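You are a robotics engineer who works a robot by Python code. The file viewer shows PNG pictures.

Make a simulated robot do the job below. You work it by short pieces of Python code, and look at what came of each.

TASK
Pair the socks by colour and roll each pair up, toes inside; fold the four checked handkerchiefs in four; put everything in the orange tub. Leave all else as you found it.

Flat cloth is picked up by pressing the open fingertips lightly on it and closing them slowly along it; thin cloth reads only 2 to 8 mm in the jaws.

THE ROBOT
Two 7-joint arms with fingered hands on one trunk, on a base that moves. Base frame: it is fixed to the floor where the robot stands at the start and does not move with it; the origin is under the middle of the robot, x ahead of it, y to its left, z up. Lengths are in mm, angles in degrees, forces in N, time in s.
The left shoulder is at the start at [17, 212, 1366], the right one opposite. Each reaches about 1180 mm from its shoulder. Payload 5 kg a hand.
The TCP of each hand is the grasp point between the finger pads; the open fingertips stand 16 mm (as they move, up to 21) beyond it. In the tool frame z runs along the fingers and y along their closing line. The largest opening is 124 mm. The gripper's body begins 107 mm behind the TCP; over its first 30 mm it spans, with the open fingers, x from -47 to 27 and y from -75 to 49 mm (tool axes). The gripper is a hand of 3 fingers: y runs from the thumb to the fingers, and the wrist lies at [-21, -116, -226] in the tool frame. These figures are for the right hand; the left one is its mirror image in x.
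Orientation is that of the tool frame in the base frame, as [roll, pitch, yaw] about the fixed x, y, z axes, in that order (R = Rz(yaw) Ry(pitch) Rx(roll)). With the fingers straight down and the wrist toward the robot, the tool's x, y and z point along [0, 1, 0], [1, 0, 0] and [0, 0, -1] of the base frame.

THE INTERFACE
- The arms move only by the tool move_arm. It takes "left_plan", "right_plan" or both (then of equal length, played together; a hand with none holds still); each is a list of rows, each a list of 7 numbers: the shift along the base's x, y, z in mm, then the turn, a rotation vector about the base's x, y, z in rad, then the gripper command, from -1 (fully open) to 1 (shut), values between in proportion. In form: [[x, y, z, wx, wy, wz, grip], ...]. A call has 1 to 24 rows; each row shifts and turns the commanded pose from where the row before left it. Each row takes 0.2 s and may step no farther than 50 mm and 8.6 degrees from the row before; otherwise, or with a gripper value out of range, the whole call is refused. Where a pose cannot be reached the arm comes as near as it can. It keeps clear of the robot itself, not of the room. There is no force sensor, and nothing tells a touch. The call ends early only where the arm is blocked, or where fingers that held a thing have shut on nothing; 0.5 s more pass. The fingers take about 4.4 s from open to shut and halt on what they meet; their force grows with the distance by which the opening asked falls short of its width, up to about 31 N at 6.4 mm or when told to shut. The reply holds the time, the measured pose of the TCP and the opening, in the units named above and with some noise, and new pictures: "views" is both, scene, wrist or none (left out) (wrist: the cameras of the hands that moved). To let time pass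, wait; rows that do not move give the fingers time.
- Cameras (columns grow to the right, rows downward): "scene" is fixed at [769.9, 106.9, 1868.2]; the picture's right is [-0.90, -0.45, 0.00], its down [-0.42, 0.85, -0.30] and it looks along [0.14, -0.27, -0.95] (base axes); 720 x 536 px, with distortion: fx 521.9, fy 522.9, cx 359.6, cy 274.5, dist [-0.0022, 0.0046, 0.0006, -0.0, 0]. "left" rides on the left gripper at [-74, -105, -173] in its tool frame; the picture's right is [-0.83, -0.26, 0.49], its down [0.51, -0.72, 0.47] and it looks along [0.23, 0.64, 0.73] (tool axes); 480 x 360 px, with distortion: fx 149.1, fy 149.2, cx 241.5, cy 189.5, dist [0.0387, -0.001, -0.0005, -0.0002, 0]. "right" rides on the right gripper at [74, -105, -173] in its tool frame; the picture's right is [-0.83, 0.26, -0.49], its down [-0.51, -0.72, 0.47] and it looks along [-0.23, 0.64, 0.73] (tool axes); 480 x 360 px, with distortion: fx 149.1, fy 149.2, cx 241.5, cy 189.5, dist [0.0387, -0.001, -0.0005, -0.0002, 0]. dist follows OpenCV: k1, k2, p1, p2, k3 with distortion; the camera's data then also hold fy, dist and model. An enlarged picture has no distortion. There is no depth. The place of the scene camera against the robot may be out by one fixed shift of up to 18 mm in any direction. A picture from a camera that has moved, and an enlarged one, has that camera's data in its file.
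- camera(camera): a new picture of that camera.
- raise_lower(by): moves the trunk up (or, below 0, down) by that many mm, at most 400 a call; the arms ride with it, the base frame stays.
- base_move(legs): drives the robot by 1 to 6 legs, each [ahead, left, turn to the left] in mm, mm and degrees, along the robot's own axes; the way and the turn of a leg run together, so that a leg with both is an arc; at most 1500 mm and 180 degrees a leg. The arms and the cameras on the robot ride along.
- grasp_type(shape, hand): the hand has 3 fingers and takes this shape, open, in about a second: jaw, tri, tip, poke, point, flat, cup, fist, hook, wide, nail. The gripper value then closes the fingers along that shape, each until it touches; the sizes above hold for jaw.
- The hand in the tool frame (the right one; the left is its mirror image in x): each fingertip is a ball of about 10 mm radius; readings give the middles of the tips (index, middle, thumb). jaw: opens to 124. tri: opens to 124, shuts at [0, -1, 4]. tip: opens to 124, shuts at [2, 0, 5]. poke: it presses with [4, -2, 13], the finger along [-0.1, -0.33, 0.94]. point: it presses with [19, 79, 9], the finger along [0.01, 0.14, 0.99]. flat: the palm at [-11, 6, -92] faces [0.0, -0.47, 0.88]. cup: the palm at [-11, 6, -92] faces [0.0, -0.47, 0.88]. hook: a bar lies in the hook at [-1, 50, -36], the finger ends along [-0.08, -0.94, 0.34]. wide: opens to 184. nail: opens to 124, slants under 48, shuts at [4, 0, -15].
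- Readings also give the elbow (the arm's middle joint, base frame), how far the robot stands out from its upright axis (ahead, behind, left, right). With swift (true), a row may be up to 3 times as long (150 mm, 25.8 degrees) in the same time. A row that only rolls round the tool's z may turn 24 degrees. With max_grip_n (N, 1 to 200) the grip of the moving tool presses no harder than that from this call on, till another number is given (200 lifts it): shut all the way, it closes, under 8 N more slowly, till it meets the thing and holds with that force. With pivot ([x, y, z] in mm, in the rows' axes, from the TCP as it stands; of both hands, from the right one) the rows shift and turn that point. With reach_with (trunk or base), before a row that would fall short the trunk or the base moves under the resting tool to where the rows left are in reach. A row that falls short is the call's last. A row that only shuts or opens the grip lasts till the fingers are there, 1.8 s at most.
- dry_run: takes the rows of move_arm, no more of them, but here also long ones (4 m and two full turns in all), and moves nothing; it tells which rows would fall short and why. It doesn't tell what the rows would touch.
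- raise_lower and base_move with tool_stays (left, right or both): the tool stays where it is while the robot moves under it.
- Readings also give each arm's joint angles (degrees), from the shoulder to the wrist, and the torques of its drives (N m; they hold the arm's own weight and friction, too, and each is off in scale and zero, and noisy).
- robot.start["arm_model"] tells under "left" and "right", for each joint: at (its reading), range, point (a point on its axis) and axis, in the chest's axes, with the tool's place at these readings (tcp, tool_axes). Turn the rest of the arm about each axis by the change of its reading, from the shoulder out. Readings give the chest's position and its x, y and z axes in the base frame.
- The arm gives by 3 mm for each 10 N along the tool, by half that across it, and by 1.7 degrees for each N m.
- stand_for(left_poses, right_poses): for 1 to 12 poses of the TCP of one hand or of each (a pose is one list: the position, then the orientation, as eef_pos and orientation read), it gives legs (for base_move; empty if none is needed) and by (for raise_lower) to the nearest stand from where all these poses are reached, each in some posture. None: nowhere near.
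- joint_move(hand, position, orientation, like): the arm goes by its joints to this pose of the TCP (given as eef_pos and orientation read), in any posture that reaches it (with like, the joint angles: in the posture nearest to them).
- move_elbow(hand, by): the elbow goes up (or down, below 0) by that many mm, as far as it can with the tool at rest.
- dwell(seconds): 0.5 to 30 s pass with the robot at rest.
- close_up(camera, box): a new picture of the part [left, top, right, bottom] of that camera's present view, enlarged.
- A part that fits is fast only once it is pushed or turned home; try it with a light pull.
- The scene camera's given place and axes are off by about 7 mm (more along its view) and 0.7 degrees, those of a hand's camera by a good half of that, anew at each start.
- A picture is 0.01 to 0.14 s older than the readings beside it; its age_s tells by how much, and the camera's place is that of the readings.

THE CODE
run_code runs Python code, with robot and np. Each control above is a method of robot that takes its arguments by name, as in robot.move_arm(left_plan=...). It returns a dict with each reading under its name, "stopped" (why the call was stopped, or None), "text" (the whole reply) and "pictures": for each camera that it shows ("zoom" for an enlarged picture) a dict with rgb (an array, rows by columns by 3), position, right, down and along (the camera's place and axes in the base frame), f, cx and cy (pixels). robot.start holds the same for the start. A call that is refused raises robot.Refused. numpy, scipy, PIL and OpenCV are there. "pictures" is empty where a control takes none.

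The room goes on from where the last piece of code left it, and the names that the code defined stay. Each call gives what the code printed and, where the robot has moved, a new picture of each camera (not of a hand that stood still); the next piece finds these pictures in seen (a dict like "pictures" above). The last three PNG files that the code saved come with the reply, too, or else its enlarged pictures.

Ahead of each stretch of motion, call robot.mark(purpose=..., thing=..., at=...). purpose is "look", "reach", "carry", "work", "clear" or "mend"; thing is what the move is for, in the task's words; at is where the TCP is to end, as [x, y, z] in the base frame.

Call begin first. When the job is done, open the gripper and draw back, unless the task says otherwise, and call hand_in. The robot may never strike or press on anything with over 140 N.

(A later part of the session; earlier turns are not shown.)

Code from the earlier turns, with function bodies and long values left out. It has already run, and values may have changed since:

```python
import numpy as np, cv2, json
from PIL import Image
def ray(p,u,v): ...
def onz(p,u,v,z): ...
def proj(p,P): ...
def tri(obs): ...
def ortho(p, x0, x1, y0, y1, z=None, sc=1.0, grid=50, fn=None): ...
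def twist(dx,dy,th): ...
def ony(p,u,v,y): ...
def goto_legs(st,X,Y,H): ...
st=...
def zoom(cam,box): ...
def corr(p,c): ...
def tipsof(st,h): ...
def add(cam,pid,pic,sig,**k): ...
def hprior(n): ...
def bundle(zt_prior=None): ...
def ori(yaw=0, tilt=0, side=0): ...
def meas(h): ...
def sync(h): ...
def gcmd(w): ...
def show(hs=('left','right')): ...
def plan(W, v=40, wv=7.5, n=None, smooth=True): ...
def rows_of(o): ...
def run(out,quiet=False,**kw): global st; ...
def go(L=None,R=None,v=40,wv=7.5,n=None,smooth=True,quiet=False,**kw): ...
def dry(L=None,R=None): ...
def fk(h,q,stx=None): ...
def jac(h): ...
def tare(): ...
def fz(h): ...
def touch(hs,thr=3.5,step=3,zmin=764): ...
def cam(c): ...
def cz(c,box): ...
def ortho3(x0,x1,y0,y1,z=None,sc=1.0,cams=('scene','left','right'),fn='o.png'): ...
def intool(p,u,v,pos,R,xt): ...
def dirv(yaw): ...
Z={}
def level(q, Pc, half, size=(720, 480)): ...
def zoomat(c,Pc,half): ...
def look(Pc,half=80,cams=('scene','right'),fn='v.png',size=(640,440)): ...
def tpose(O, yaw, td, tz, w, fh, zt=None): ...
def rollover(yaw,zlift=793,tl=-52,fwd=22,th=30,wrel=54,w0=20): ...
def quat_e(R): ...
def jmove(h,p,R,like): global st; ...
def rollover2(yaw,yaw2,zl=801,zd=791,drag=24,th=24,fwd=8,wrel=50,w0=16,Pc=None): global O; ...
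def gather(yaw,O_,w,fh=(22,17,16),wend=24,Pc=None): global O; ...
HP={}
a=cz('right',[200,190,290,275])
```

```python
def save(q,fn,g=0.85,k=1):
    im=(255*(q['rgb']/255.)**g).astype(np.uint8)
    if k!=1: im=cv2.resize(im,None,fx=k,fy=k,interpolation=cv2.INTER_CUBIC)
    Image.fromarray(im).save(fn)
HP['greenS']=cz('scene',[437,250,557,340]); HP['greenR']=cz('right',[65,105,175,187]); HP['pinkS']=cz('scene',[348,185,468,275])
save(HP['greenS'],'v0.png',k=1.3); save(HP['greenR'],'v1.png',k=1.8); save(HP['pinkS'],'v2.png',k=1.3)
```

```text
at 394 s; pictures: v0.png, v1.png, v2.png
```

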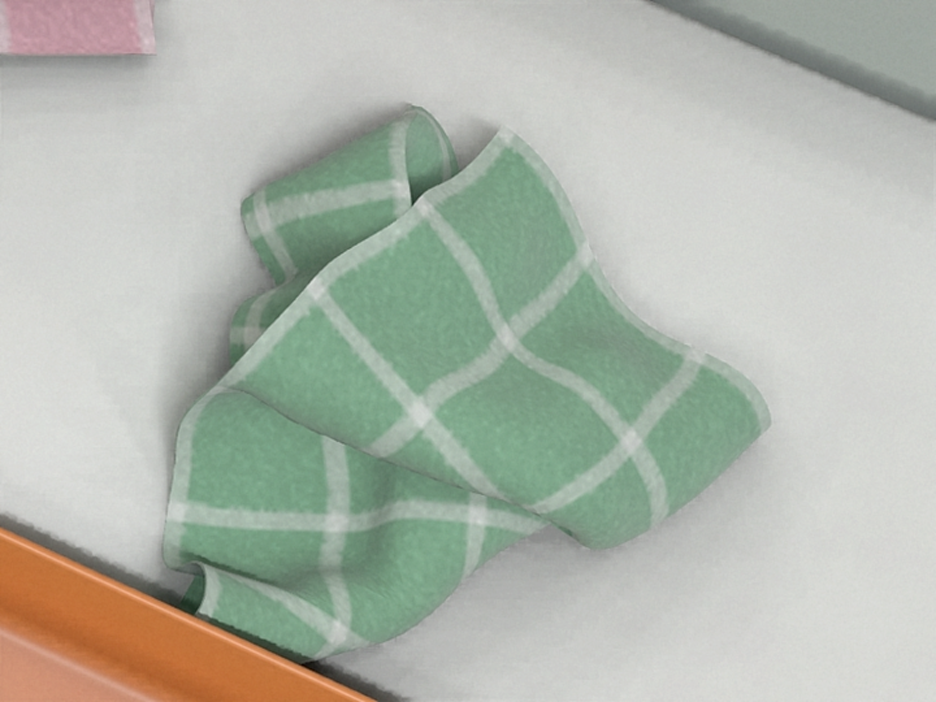

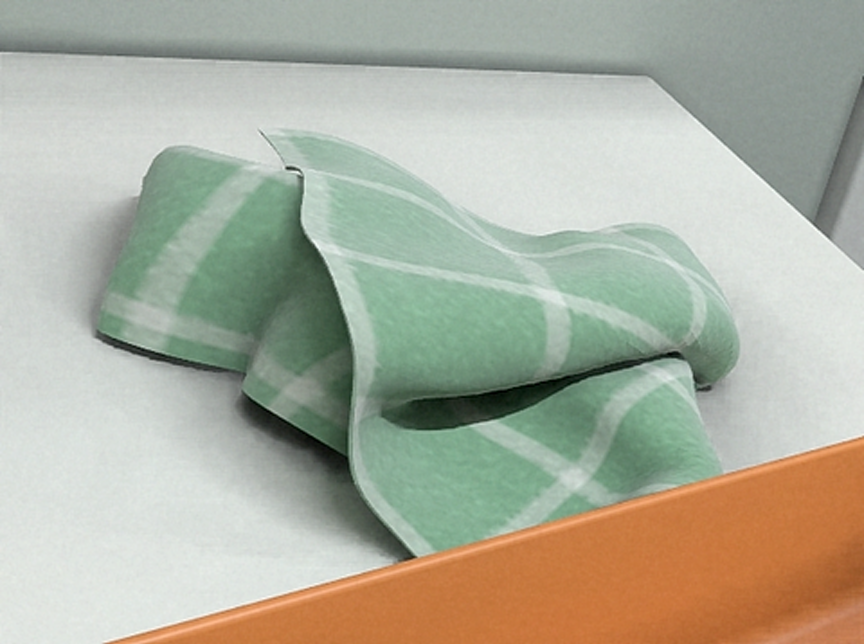

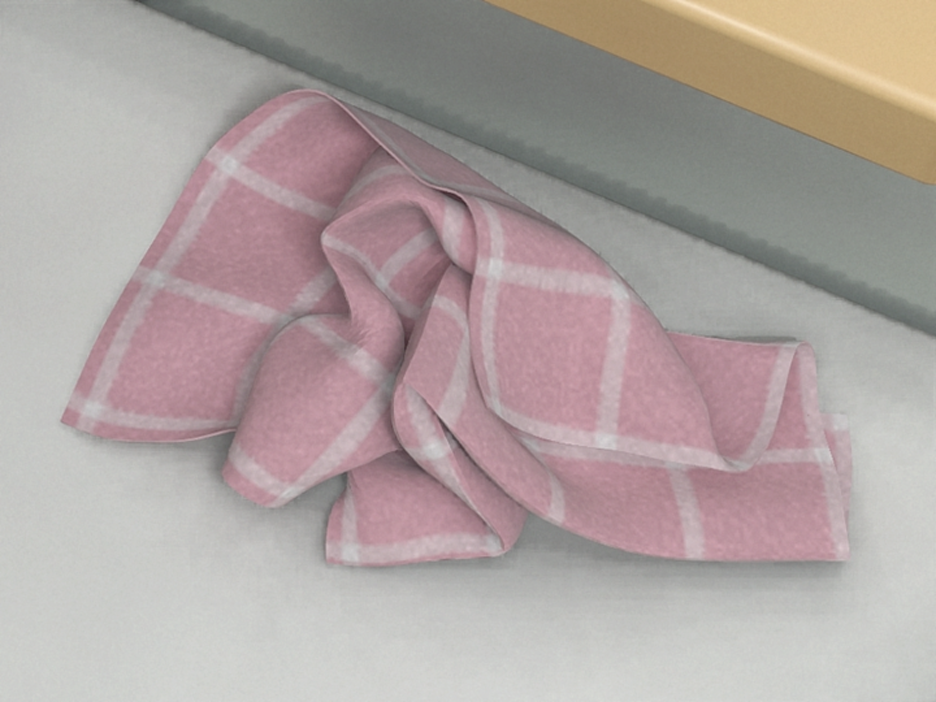

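```python
HP['blueS']=cz('scene',[220,135,340,225]); HP['yelS']=cz('scene',[135,90,255,180]); HP['blueL2']=cz('left',[205,105,305,180])
save(HP['blueS'],'v0.png',k=1.3); save(HP['yelS'],'v1.png',k=1.3); save(HP['blueR'],'v2.png',k=1.9,g=0.7)
```

```text
at 394 s; pictures: v0.png, v1.png, v2.png
```

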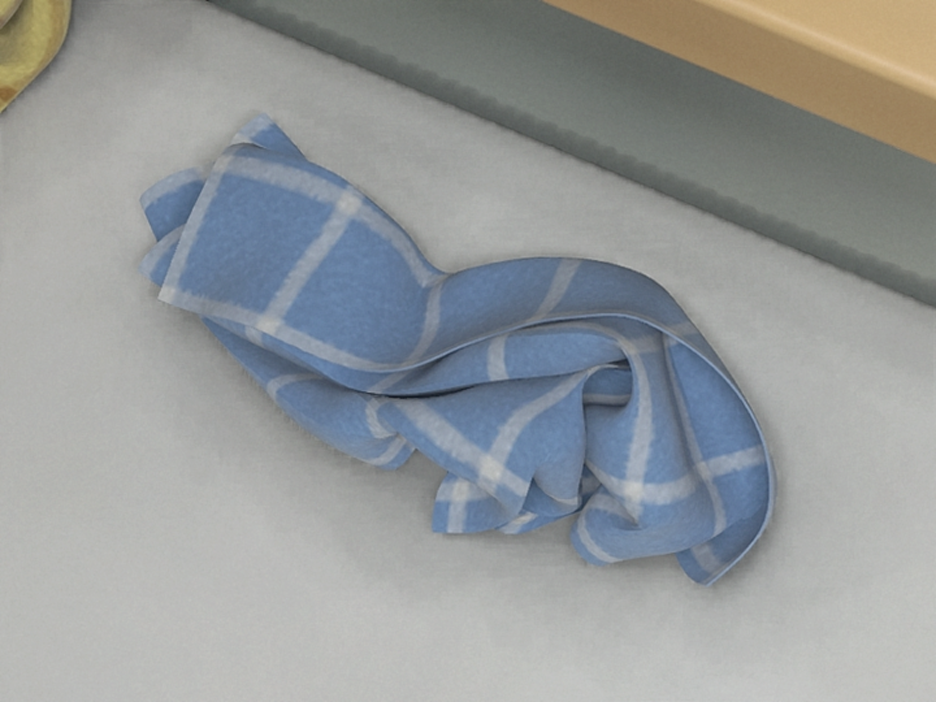

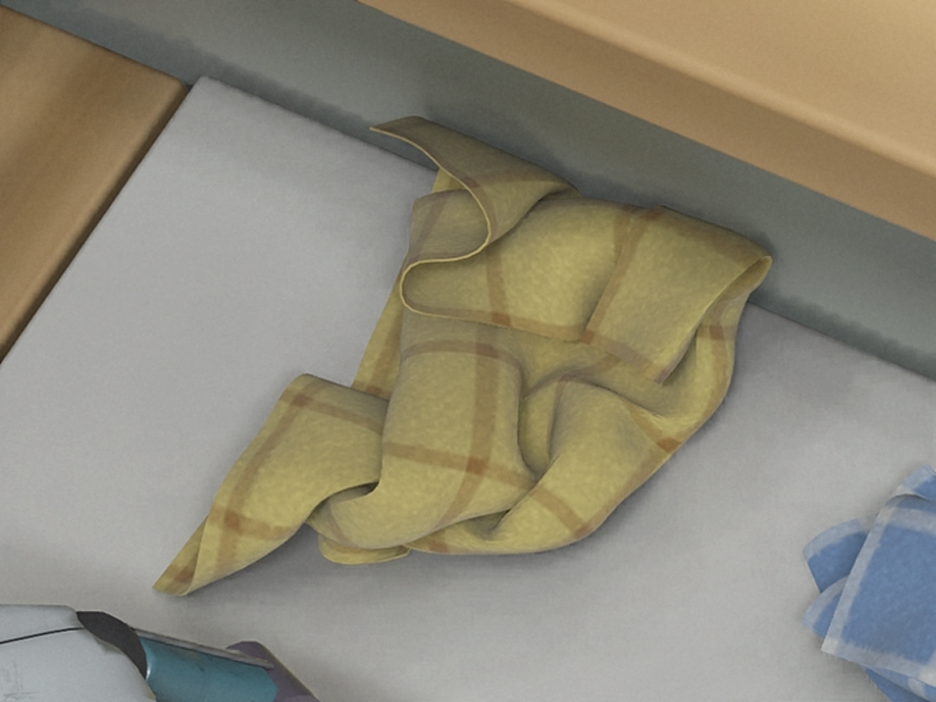

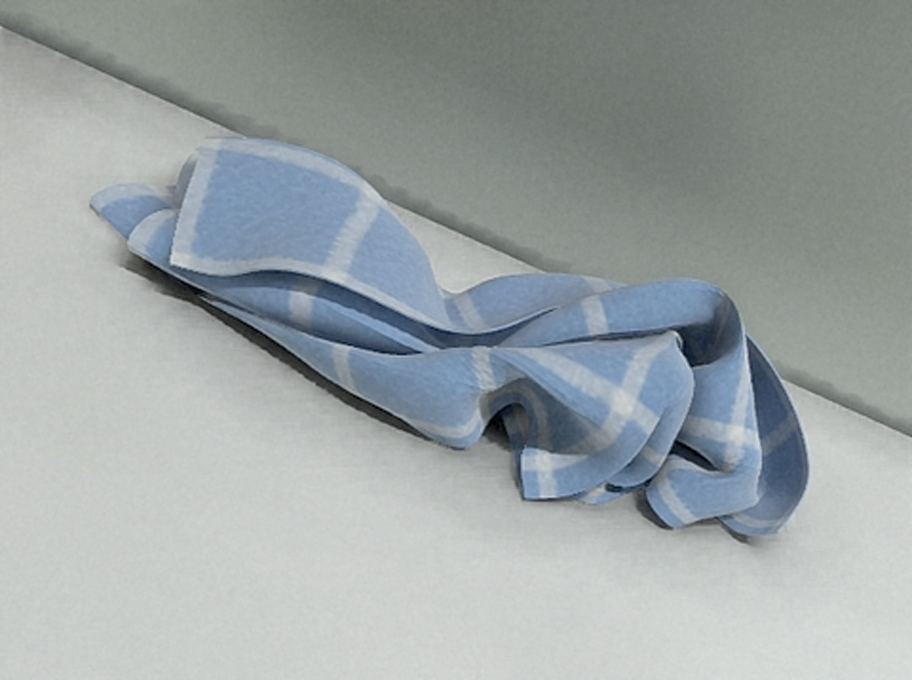

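```python
show()
q=cam('scene'); save(q,'s.png',1,1.5) if False else None
from PIL import Image
Image.fromarray(q['rgb']).resize((1440,1072),Image.BICUBIC).save('s.png')
```

```text
l t 393.6 p [1332.7, -110.7, 888.6] err [2.7, -0.7, -1.4] rot [0.2, 0.2, -0.1] w 59.8 low 873.7 tq [29.5, 11.12, 17.55, 6.49, -0.98, 0.79] q [58, 52, -71, 118, 33, -60, 50]
r t 393.6 p [679.1, -19.7, 880.2] err [-0.9, 0.3, 0.2] rot [0.2, 0.1, 0.2] w 28.6 low 859.4 tq [13.11, 14.98, 7.61, 14.33, -1.05, 0.95] q [5, 20, 8, 120, -27, -93, 61]
at 394 s; pictures: s.png
```

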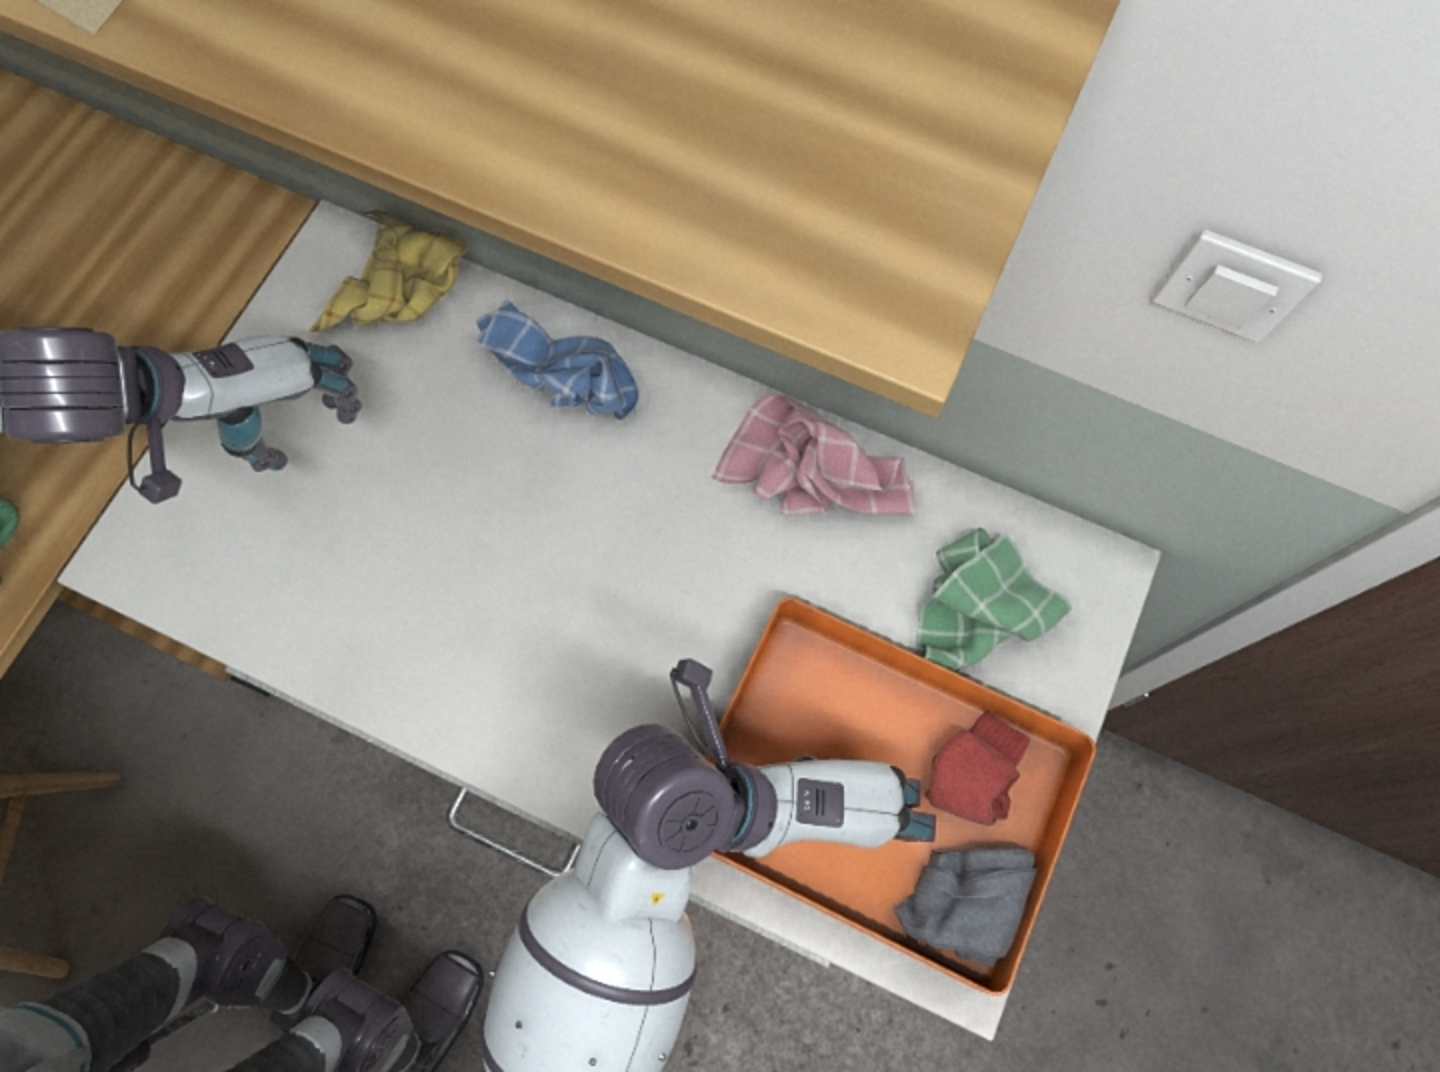

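```python
a=zoomat('scene',np.array([1195,-340,775]),130); b=zoomat('left',np.array([1195,-340,775]),130)
def up(q,k=1.3,g=0.8):
    im=cv2.resize(q['rgb'],None,fx=k,fy=k,interpolation=cv2.INTER_CUBIC); return (255*(im/255.)**g).astype(np.uint8)
Image.fromarray(up(a,1.5)).save('a.png'); Image.fromarray(up(b,2)).save('b.png')
c=zoomat('scene',np.array([1425,-330,775]),110); Image.fromarray(up(c,1.5)).save('c.png')
```

```text
at 394 s; pictures: a.png, b.png, c.png
```

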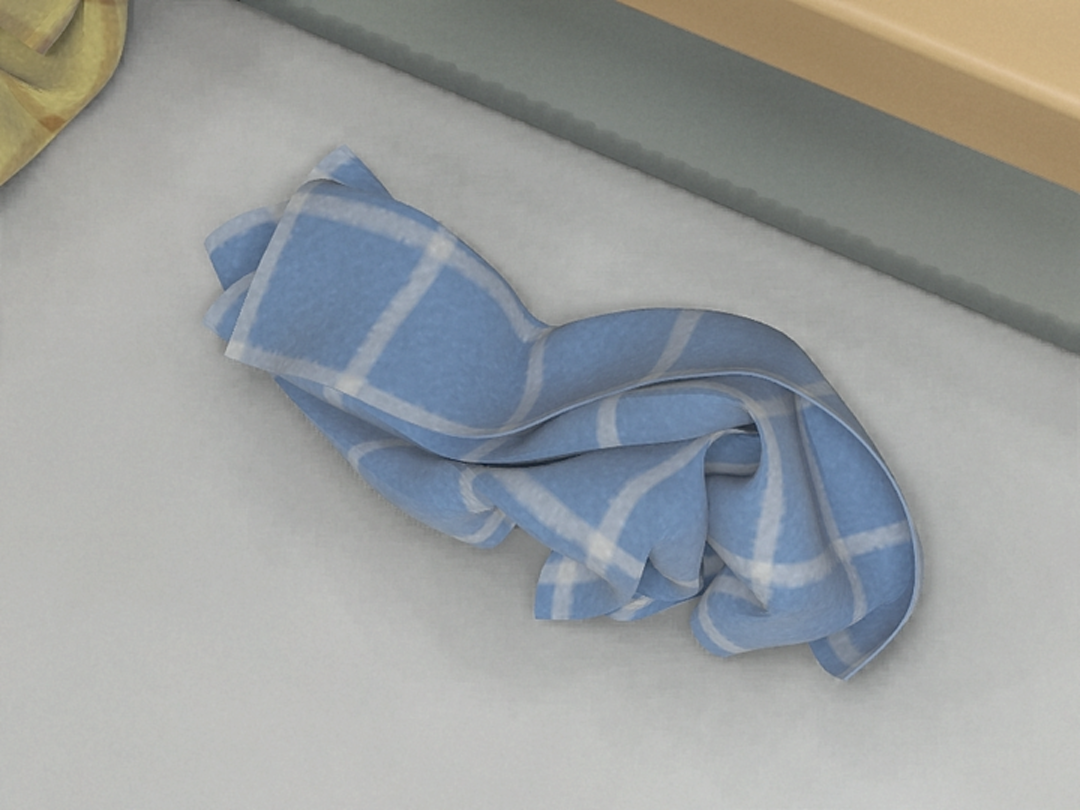

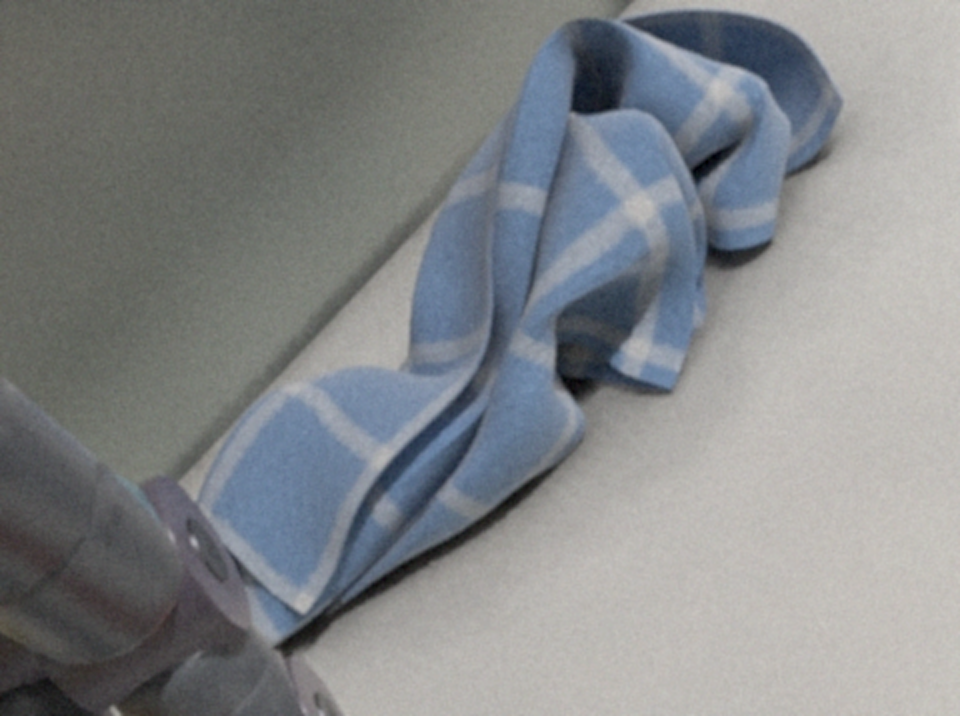

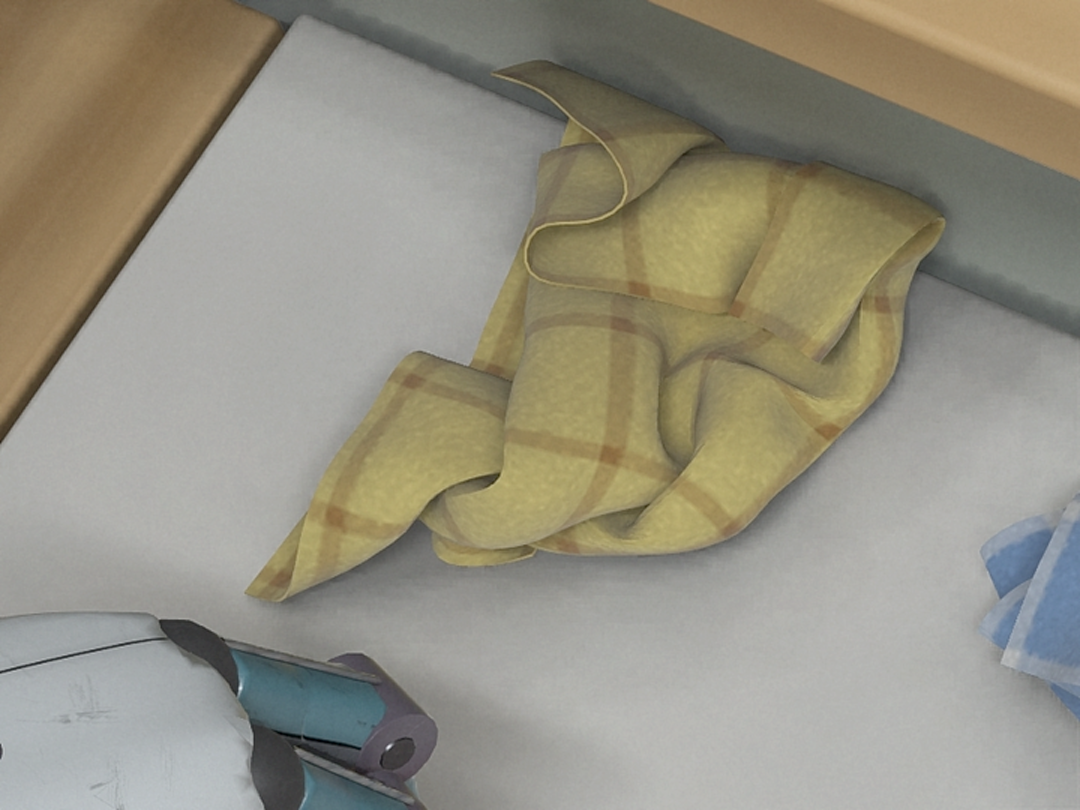

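```python
r_=zoomat('right',np.array([1150,-340,775]),130); Image.fromarray(up(r_,2)).save('b.png')
def T2(pa,pb): return tri([(a,pa[0]/1.5,pa[1]/1.5),(b,pb[0]/2,pb[1]/2)])
print('A',T2((226,355),(303,612)))
print('s1',T2((350,385),(378,458)))
print('in1',T2((440,245),(296,392)))
print('edge top',T2((297,200),(205,512)))
print('s3',T2((660,375),(497,192)))
print('B?',T2((845,680),(843,102)))
print('B??',T2((845,680),(790,172)))
print('C',T2((536,618),(672,390)))
print('D',T2((720,655),(770,245)))
ortho(a,1060,1330,-420,-250,z=775,sc=4,grid=20,fn='o.png');
```

```text
A (array([1277.3, -317.6,  777.8]), [np.float64(1.6), np.float64(1.6)])
s1 (array([1236.7, -317.8,  794.7]), [np.float64(1.9), np.float64(1.9)])
in1 (array([1235.2, -363.1,  794.8]), [np.float64(1.3), np.float64(1.3)])
edge top (array([1275.9, -359.2,  792.2]), [np.float64(0.8), np.float64(0.8)])
s3 (array([1162.8, -351.6,  801.7]), [np.float64(0.9), np.float64(0.9)])
B? (array([1088.3, -306.5,  776.2]), [np.float64(1.3), np.float64(1.3)])
B?? (array([1097.5, -318.4,  756.4]), [np.float64(6.3), np.float64(6.3)])
C (array([1172.3, -291.4,  763.8]), [np.float64(1.0), np.float64(1.0)])
D (array([1124.6, -303.5,  762.8]), [np.float64(1.1), np.float64(1.1)])
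at 394 s; pictures: b.png, o.png
```

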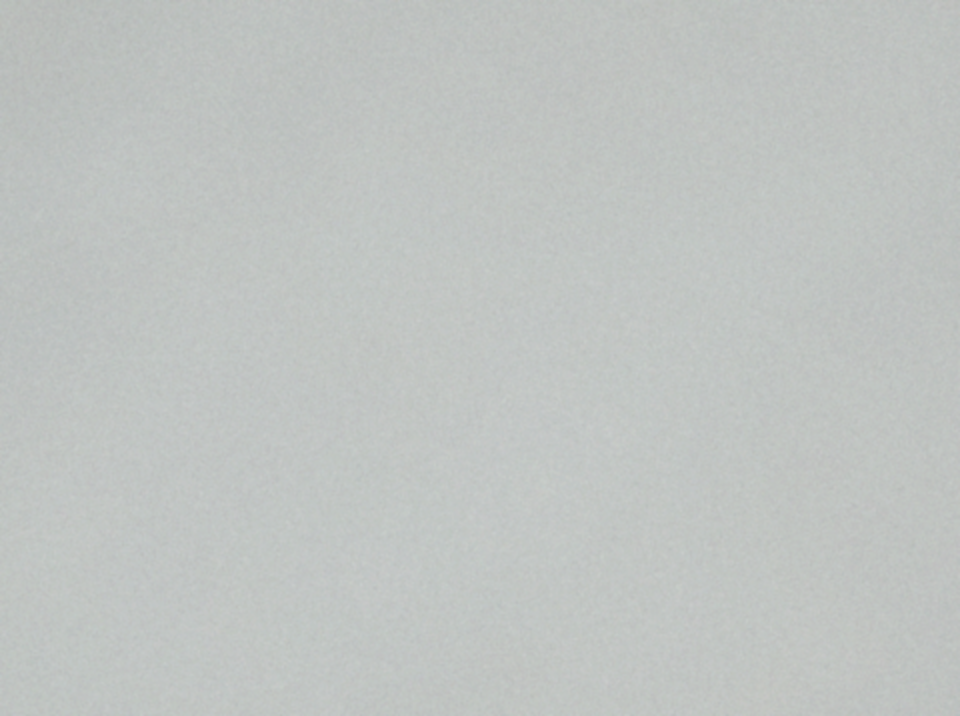

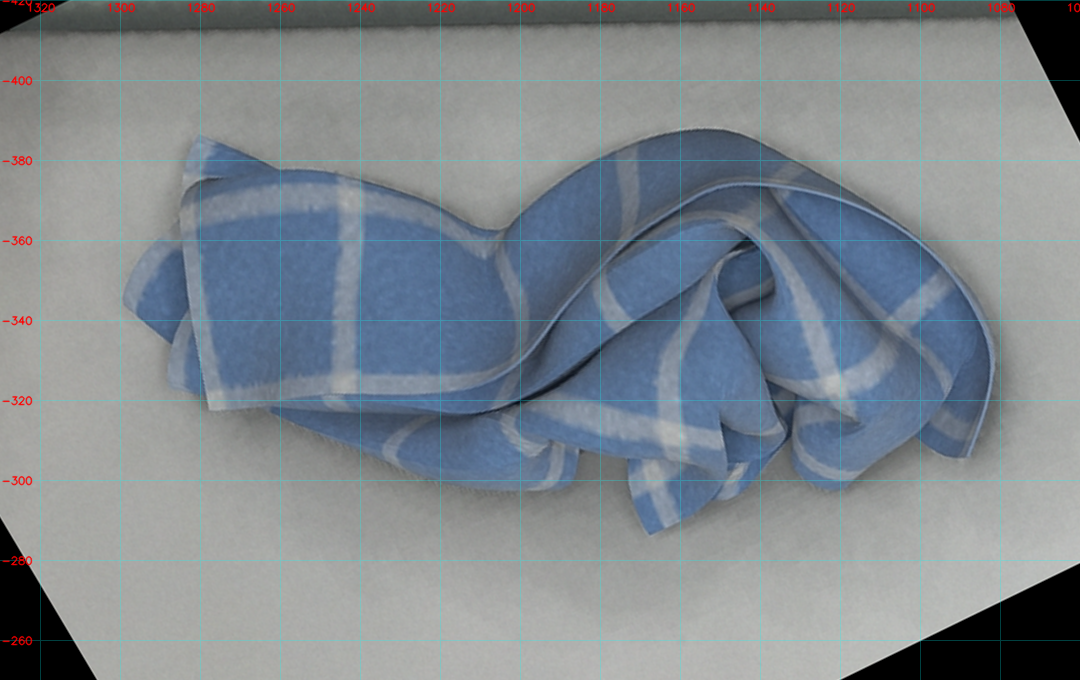

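```python
print('s5',T2((917,528),(712,13)))
print('s5 low',T2((850,545),(712,55)))
print('fold',T2((862,612),(787,135)))
print('cross',T2((765,575),(722,90)))
print('Bedge',T2((812,645),(790,172)))
print({k:st[k] for k in st if 'finger' in k or 'elbow' in k})
dry(R=[((1040,-200,900),ori(40,0),40),((1086,-322,830),ori(80,0),40),((1086,-322,780),ori(80,0),40)])
dry(R=[((1040,-200,900),ori(-40,0),40),((1086,-322,830),ori(-80,0),40),((1086,-322,780),ori(-80,0),40)])
print(robot.start['arm_model']['right'])
```

```text
s5 (array([1087.4, -346.7,  793.9]), [np.float64(2.7), np.float64(2.7)])
s5 low (array([1099.9, -334.2,  794.5]), [np.float64(2.1), np.float64(2.1)])
fold (array([1095.2, -328.1,  765.2]), [np.float64(0.7), np.float64(0.7)])
cross (array([1113. , -314.4,  800.6]), [np.float64(1.5), np.float64(1.5)])
Bedge (array([1104. , -316. ,  764.2]), [np.float64(1.1), np.float64(1.1)])
{'left_fingertips': [[-8.0, 39.8, 4.9], [15.7, 40.5, 4.2], [0.0, -39.9, 4.0]], 'left_elbow': [1765.9, 226.0, 1156.1], 'right_fingertips': [[8.0, 24.6, 5.7], [-14.7, 24.2, 5.4], [0.2, -25.4, 4.4]], 'right_elbow': [818.0, 474.0, 914.9]}
every row is in reach
right fingertips at the last pose, as now bent (base frame): [[1111.0, -318.0, 775.0], [1106.0, -341.0, 775.0], [1060.0, -317.0, 776.0]]
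every row is in reach
right fingertips at the last pose, as now bent (base frame): [[1062.0, -334.0, 775.0], [1059.0, -311.0, 775.0], [1111.0, -317.0, 776.0]]
{'at': [5.47, 12.66, 17.82, 130.91, 20.89, -91.96, -4.65], 'range': [[-66.0, 170.0], [-23.0, 147.0], [-147.0, 147.0], [2.0, 144.0], [-164.0, 164.0], [-115.0, 115.0], [-172.0, 172.0]], 'point': [[20.0, -128.0, 0.0], [20.0, -211.7, 0.0], [33.3, -243.2, -139.4], [98.3, -327.3, -459.0], [214.9, -351.9, -374.9], [410.2, -376.5, -148.2], [450.6, -376.7, -185.5]], 'axis': [[0.0, -1.0, 0.0], [-0.9954, 0.0, -0.0953], [0.093, -0.2191, -0.9713], [-0.3245, -0.9289, 0.1785], [0.6504, -0.0821, 0.7551], [-0.0583, -0.9966, -0.0582], [0.7346, -0.0034, -0.6785]], 'slides': [False, False, False, False, False, False, False], 'tcp': [564.4, -356.0, -349.5], 'tool_axes': [[0.0034, 1.0, -0.0013], [0.984, -0.0031, 0.1784], [0.1784, -0.0019, -0.984]]}
at 394 s; pictures: scene
```

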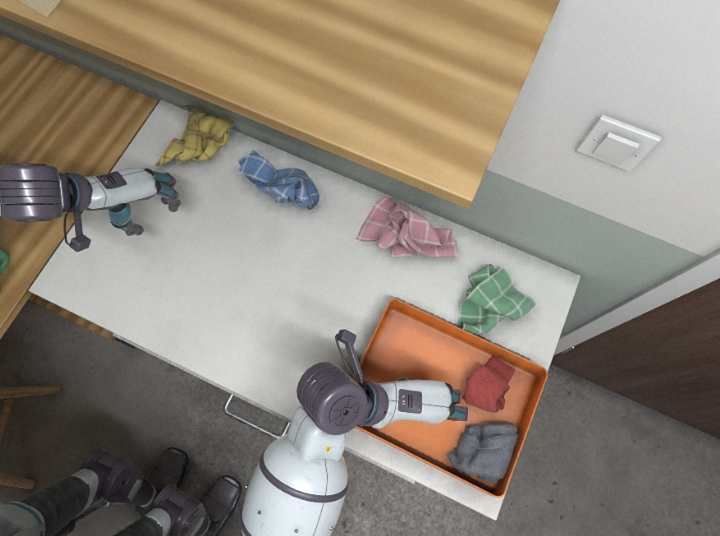

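```python
robot.mark(purpose='reach',thing='blue handkerchief, first corner',at=[1071,-320,778])
RL=ori(-85,0,-15)
go(L=[((1200,-230,880),ori(-55,0,-8),36),((1070,-318,822),RL,24)],
   R=[((820,-60,920),ori(-10,20),40),((930,-150,860),ori(50,25),50)],v=30)
print(tipsof(st,'left').round(1))
look(np.array([1090,-320,785]),70,cams=('scene','left','right'),size=(560,440))
```

```text
l t 398.5 p [1073.5, -318.4, 821.5] err [3.5, -0.4, -0.5] rot [0.2, -0.1, 0.0] w 23.2 low 805.1 tq [44.85, -1.51, 17.34, 4.64, 0.34, 1.07] q [73, 13, -82, 60, 83, -42, -52]
r t 398.5 p [929.2, -151.4, 860.1] err [-0.8, -1.4, 0.1] rot [0.0, -0.3, -0.0] w 49.3 low 832.3 tq [23.22, 25.44, 16.5, 9.26, 0.9, 1.1] q [31, 60, -43, 99, 108, -25, -56]
[[1051.8 -313.8  815.1]
 [1053.4 -336.3  819.9]
 [1096.7 -316.9  818.9]]
at 398 s; pictures: scene, right, left, v.png
```

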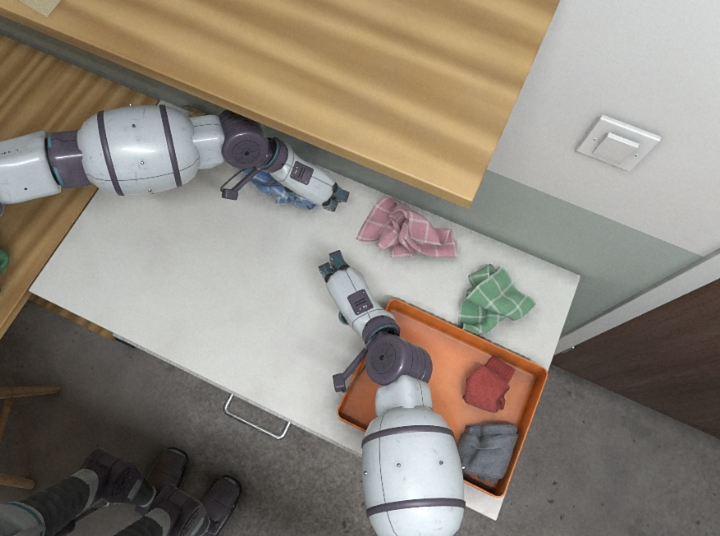

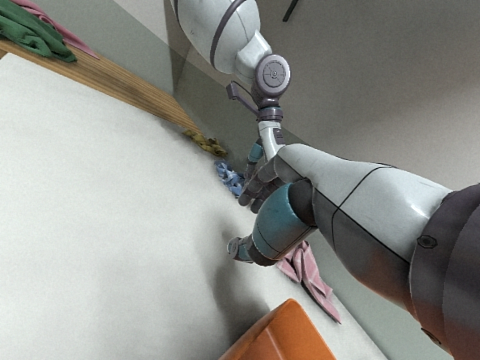

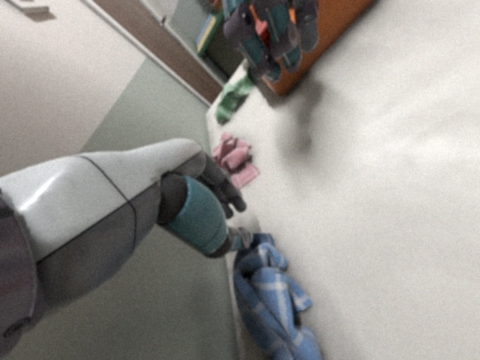

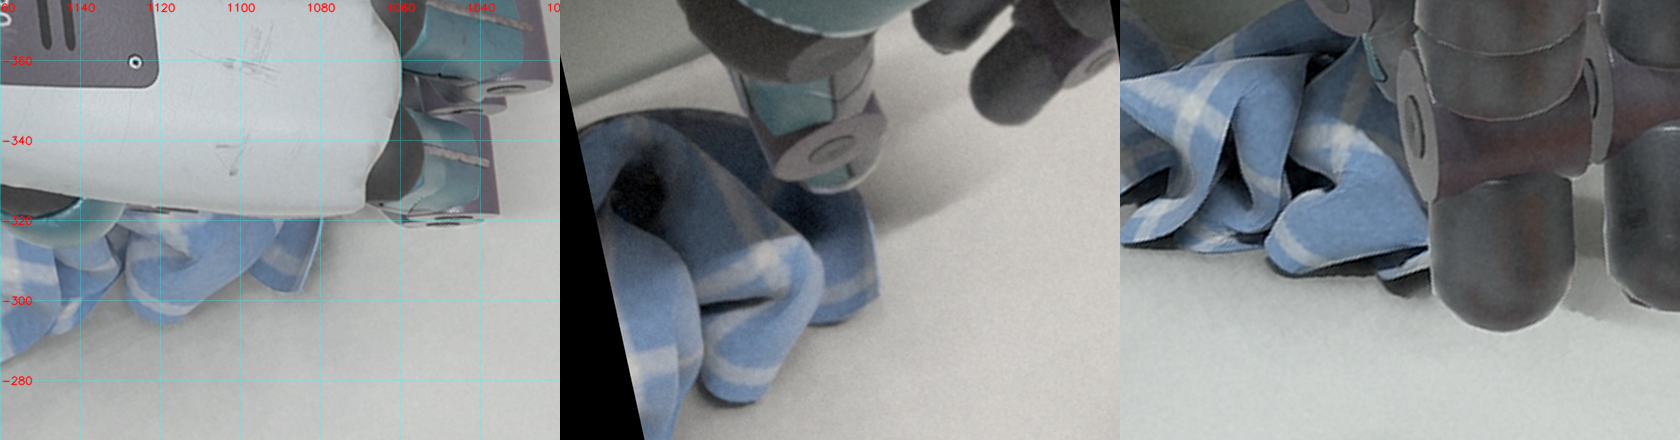

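```python
ZL1=Z['left']
print(tri([(a,845/1.5,680/1.5),(b,843/2,102/2),(ZL1,318,297)]))
print(tri([(b,843/2,102/2),(ZL1,318,297)]))
print('cross',tri([(a,765/1.5,575/1.5),(b,722/2,90/2),(ZL1,208,262)]))
def mark_pts(q,Ps,k=1,r=None,col=(255,0,0),im=None):
    im=up(q,k) if im is None else im
    for P in Ps:
        u,v=proj(q,np.array(P,float))[0]; d=(np.array(P)-q['position'])@q['along']
        cv2.circle(im,(int(u*k),int(v*k)),int((r or 0.8)*q['f']/d*k)+1,col,1,cv2.LINE_AA)
    return im
q=level(zoomat('left',np.array([1090,-320,785]),70),np.array([1090,-320,785]),55,(720,600))
T=tipsof(st,'left')
im=mark_pts(q,T,1,10); im=mark_pts(q,[(1094,-318,775)],1,10,(0,255,0),im)
im2=mark_pts(a,[(1094,-318,775)],1.5,10,(0,255,0))[330:780,700:1050]
im2=cv2.resize(im2,(467,600))
Image.fromarray(np.hstack([im,im2])).save('a.png')
```

```text
(array([1088.9, -304.8,  775.3]), [np.float64(1.5), np.float64(2.8), np.float64(3.5)])
(array([1096.3, -294.4,  788. ]), [np.float64(1.1), np.float64(1.1)])
cross (array([1113.8, -312.8,  799.1]), [np.float64(1.7), np.float64(3.3), np.float64(4.1)])
at 398 s; pictures: a.png
```

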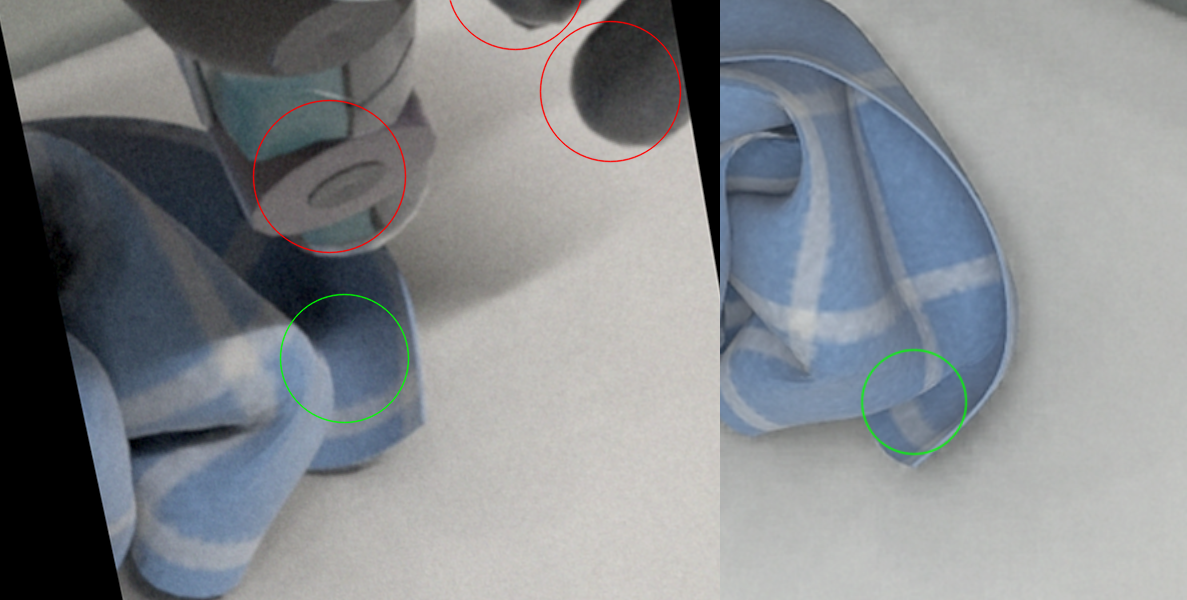

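```python
go(L=[((1067,-321,800),),((1066.5,-321,779),)],v=[14,8])
print(tipsof(st,'left').round(1))
q=level(zoomat('left',np.array([1085,-320,780]),70),np.array([1085,-320,780]),55,(720,600))
q2=level(zoomat('right',np.array([1085,-320,780]),70),np.array([1085,-320,780]),55,(720,600))
Image.fromarray(np.hstack([up(q,1),up(q2,1)])).save('a.png')
```

```text
l t 400.0 p [1070.1, -321.3, 778.1] err [3.6, -0.3, -0.9] rot [-0.1, -0.2, 0.1] w 23.2 low 761.6 tq [45.25, -2.37, 15.22, 5.96, 0.32, 0.97] q [70, 10, -82, 53, 86, -39, -58]
[[1048.4 -316.7  771.6]
 [1050.  -339.2  776.6]
 [1093.3 -319.8  775.5]]
at 400 s; pictures: scene, left, a.png
```

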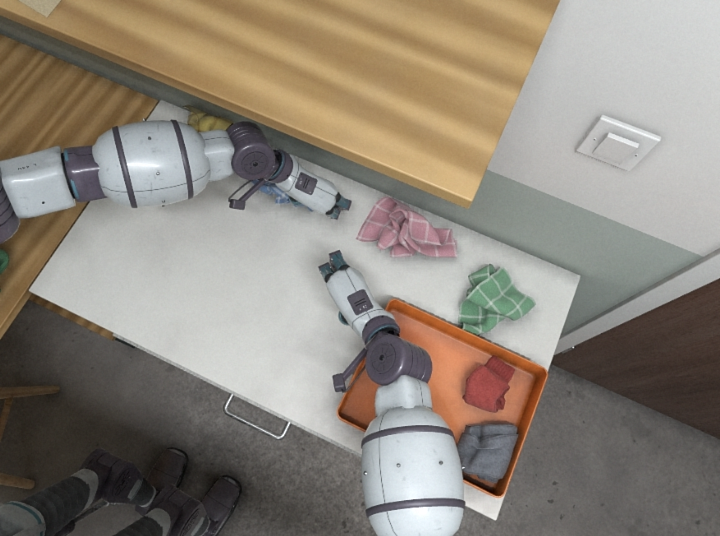

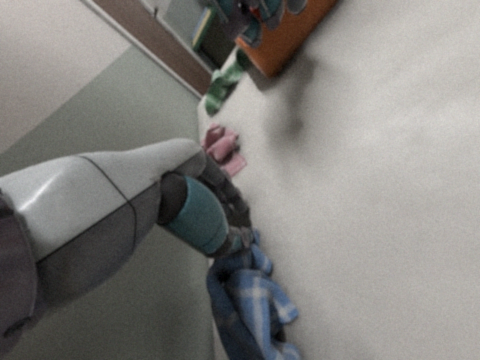

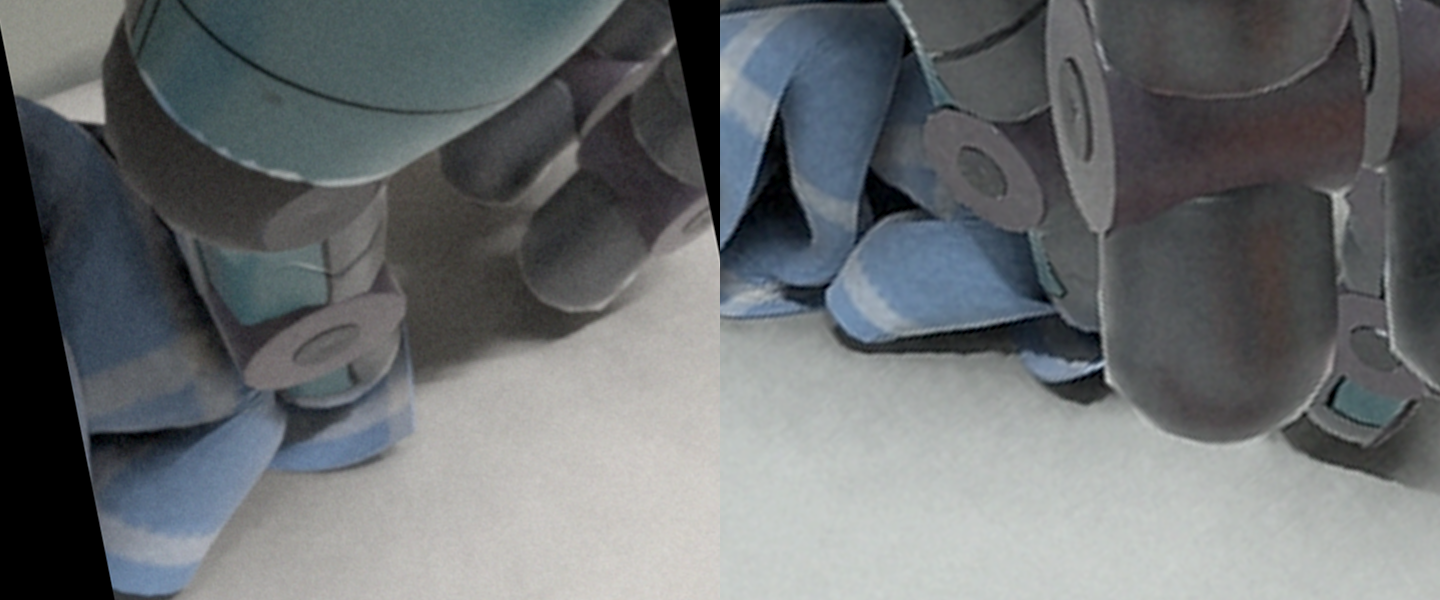

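```python
go(L=[((1075,-321,778.5),None,0),(None,None,0)],n=[5,2],max_grip_n=14)
robot.mark(purpose='carry',thing='blue handkerchief',at=[1200,-60,1160])
go(L=[((1075,-312,830),)],v=14)
P=np.array(st['left_eef_pos'])
q=level(zoomat('left',P,70),P,60,(720,600))
q2=level(zoomat('right',P,90),P,80,(720,600))
Image.fromarray(np.hstack([up(q,1),up(q2,1)])).save('a.png')
print(st['left_fingertips'])
```

```text
l t 402.3 p [1078.6, -321.2, 777.8] err [3.6, -0.2, -0.7] rot [-0.1, -0.2, 0.1] w 0.0 low 760.3 tq [44.47, -2.53, 14.44, 5.61, 0.33, 0.9] q [70, 11, -81, 54, 86, -40, -58]
l t 403.7 p [1078.9, -312.7, 829.2] err [3.9, -0.7, -0.8] rot [-0.2, -0.2, -0.0] w 0.0 low 811.9 tq [44.68, -1.94, 17.42, 6.48, 0.43, 1.16] q [73, 14, -82, 62, 82, -42, -50]
[[-8.3, 5.2, 5.3], [16.3, 3.1, 5.2], [0.6, -6.2, 4.2]]
at 405 s; pictures: scene, left, a.png
```

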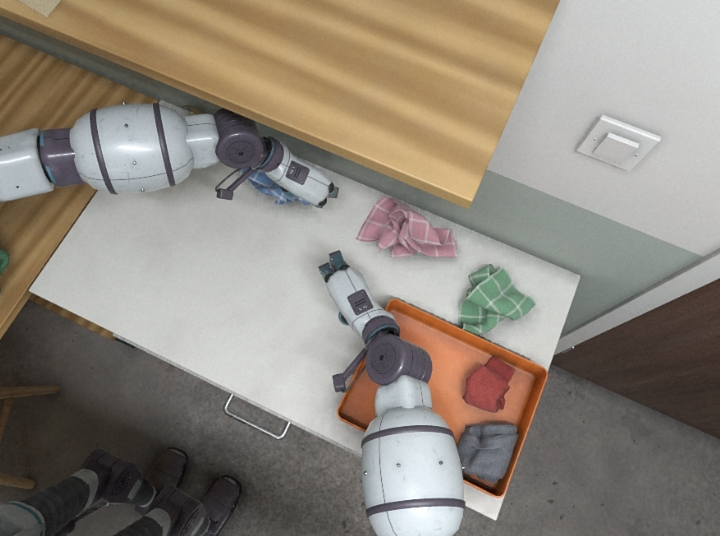

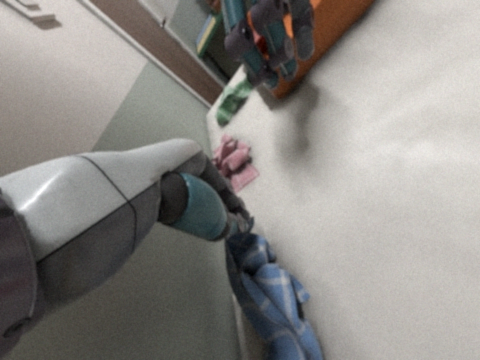

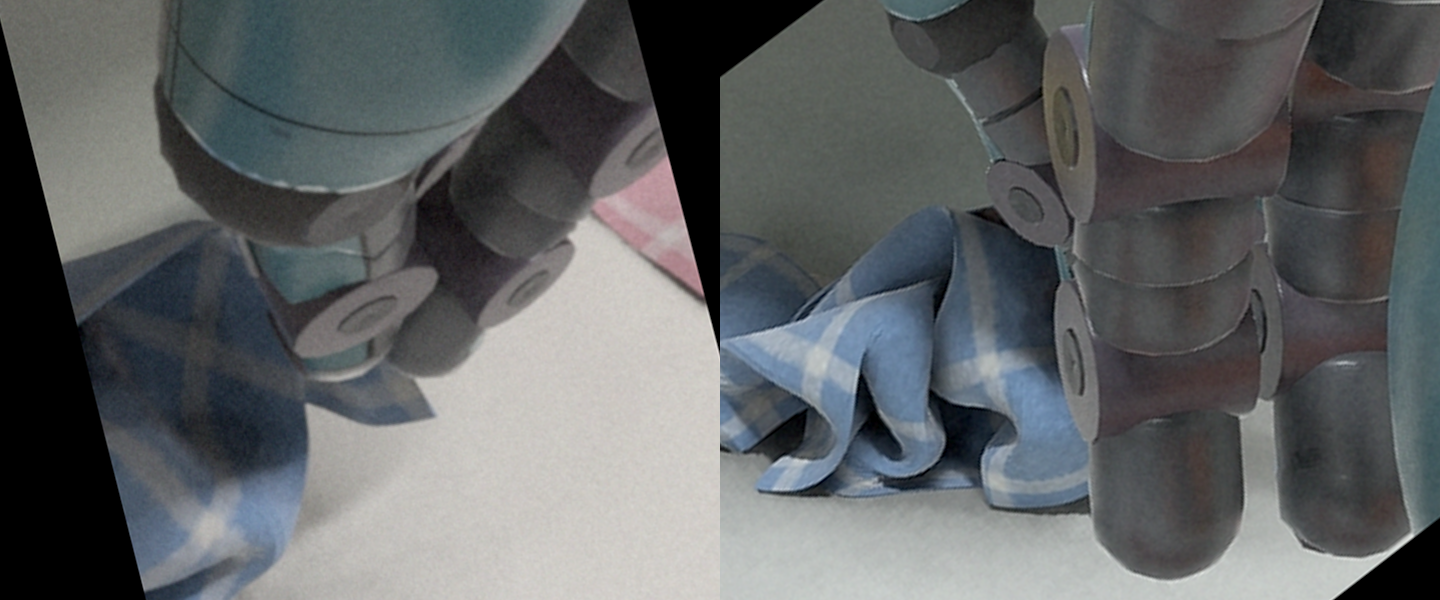

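```python
Lw=[((1140,-260,950),ori(-60,8,-8)),((1230,-130,1130),ori(-30,20,0))]
Rw=[((950,-140,875),ori(30,12,-30),50),((990,-120,885),ori(10,0,-60),50)]
dry(L=Lw,R=Rw)
go(L=Lw,R=Rw,v=25)
def views(P,half=200,cams=('scene','left','right'),size=(560,640),fn='a.png',g=0.8):
    ims=[]
    for c in cams:
        Z[c]=level(zoomat(c,np.array(P,float),half*1.6),np.array(P,float),half,size); ims.append(up(Z[c],1,g))
    Image.fromarray(np.hstack(ims)).save(fn)
views((1230,-130,940),170)
```

```text
every row is in reach
left fingertips at the last pose, as now bent (base frame): [[1223.0, -132.0, 1125.0], [1245.0, -142.0, 1125.0], [1237.0, -128.0, 1123.0]]
right fingertips at the last pose, as now bent (base frame): [[1004.0, -153.0, 890.0], [992.0, -154.0, 869.0], [985.0, -84.0, 883.0]]
l t 414.0 p [1233.5, -130.7, 1129.5] err [3.5, -0.7, -0.5] rot [0.1, -0.2, -0.1] w 0.0 low 1113.4 tq [30.51, 6.12, 17.34, 2.97, -1.43, 1.14] q [68, 49, -62, 130, 35, -63, 48]
r t 414.0 p [989.9, -119.7, 885.9] err [-0.1, 0.3, 0.9] rot [0.0, -0.2, 0.1] w 49.5 low 859.8 tq [22.64, 24.67, 16.82, 9.08, 0.95, 0.45] q [32, 58, -46, 95, 128, -30, -10]
at 416 s; pictures: scene, right, left, a.png
```

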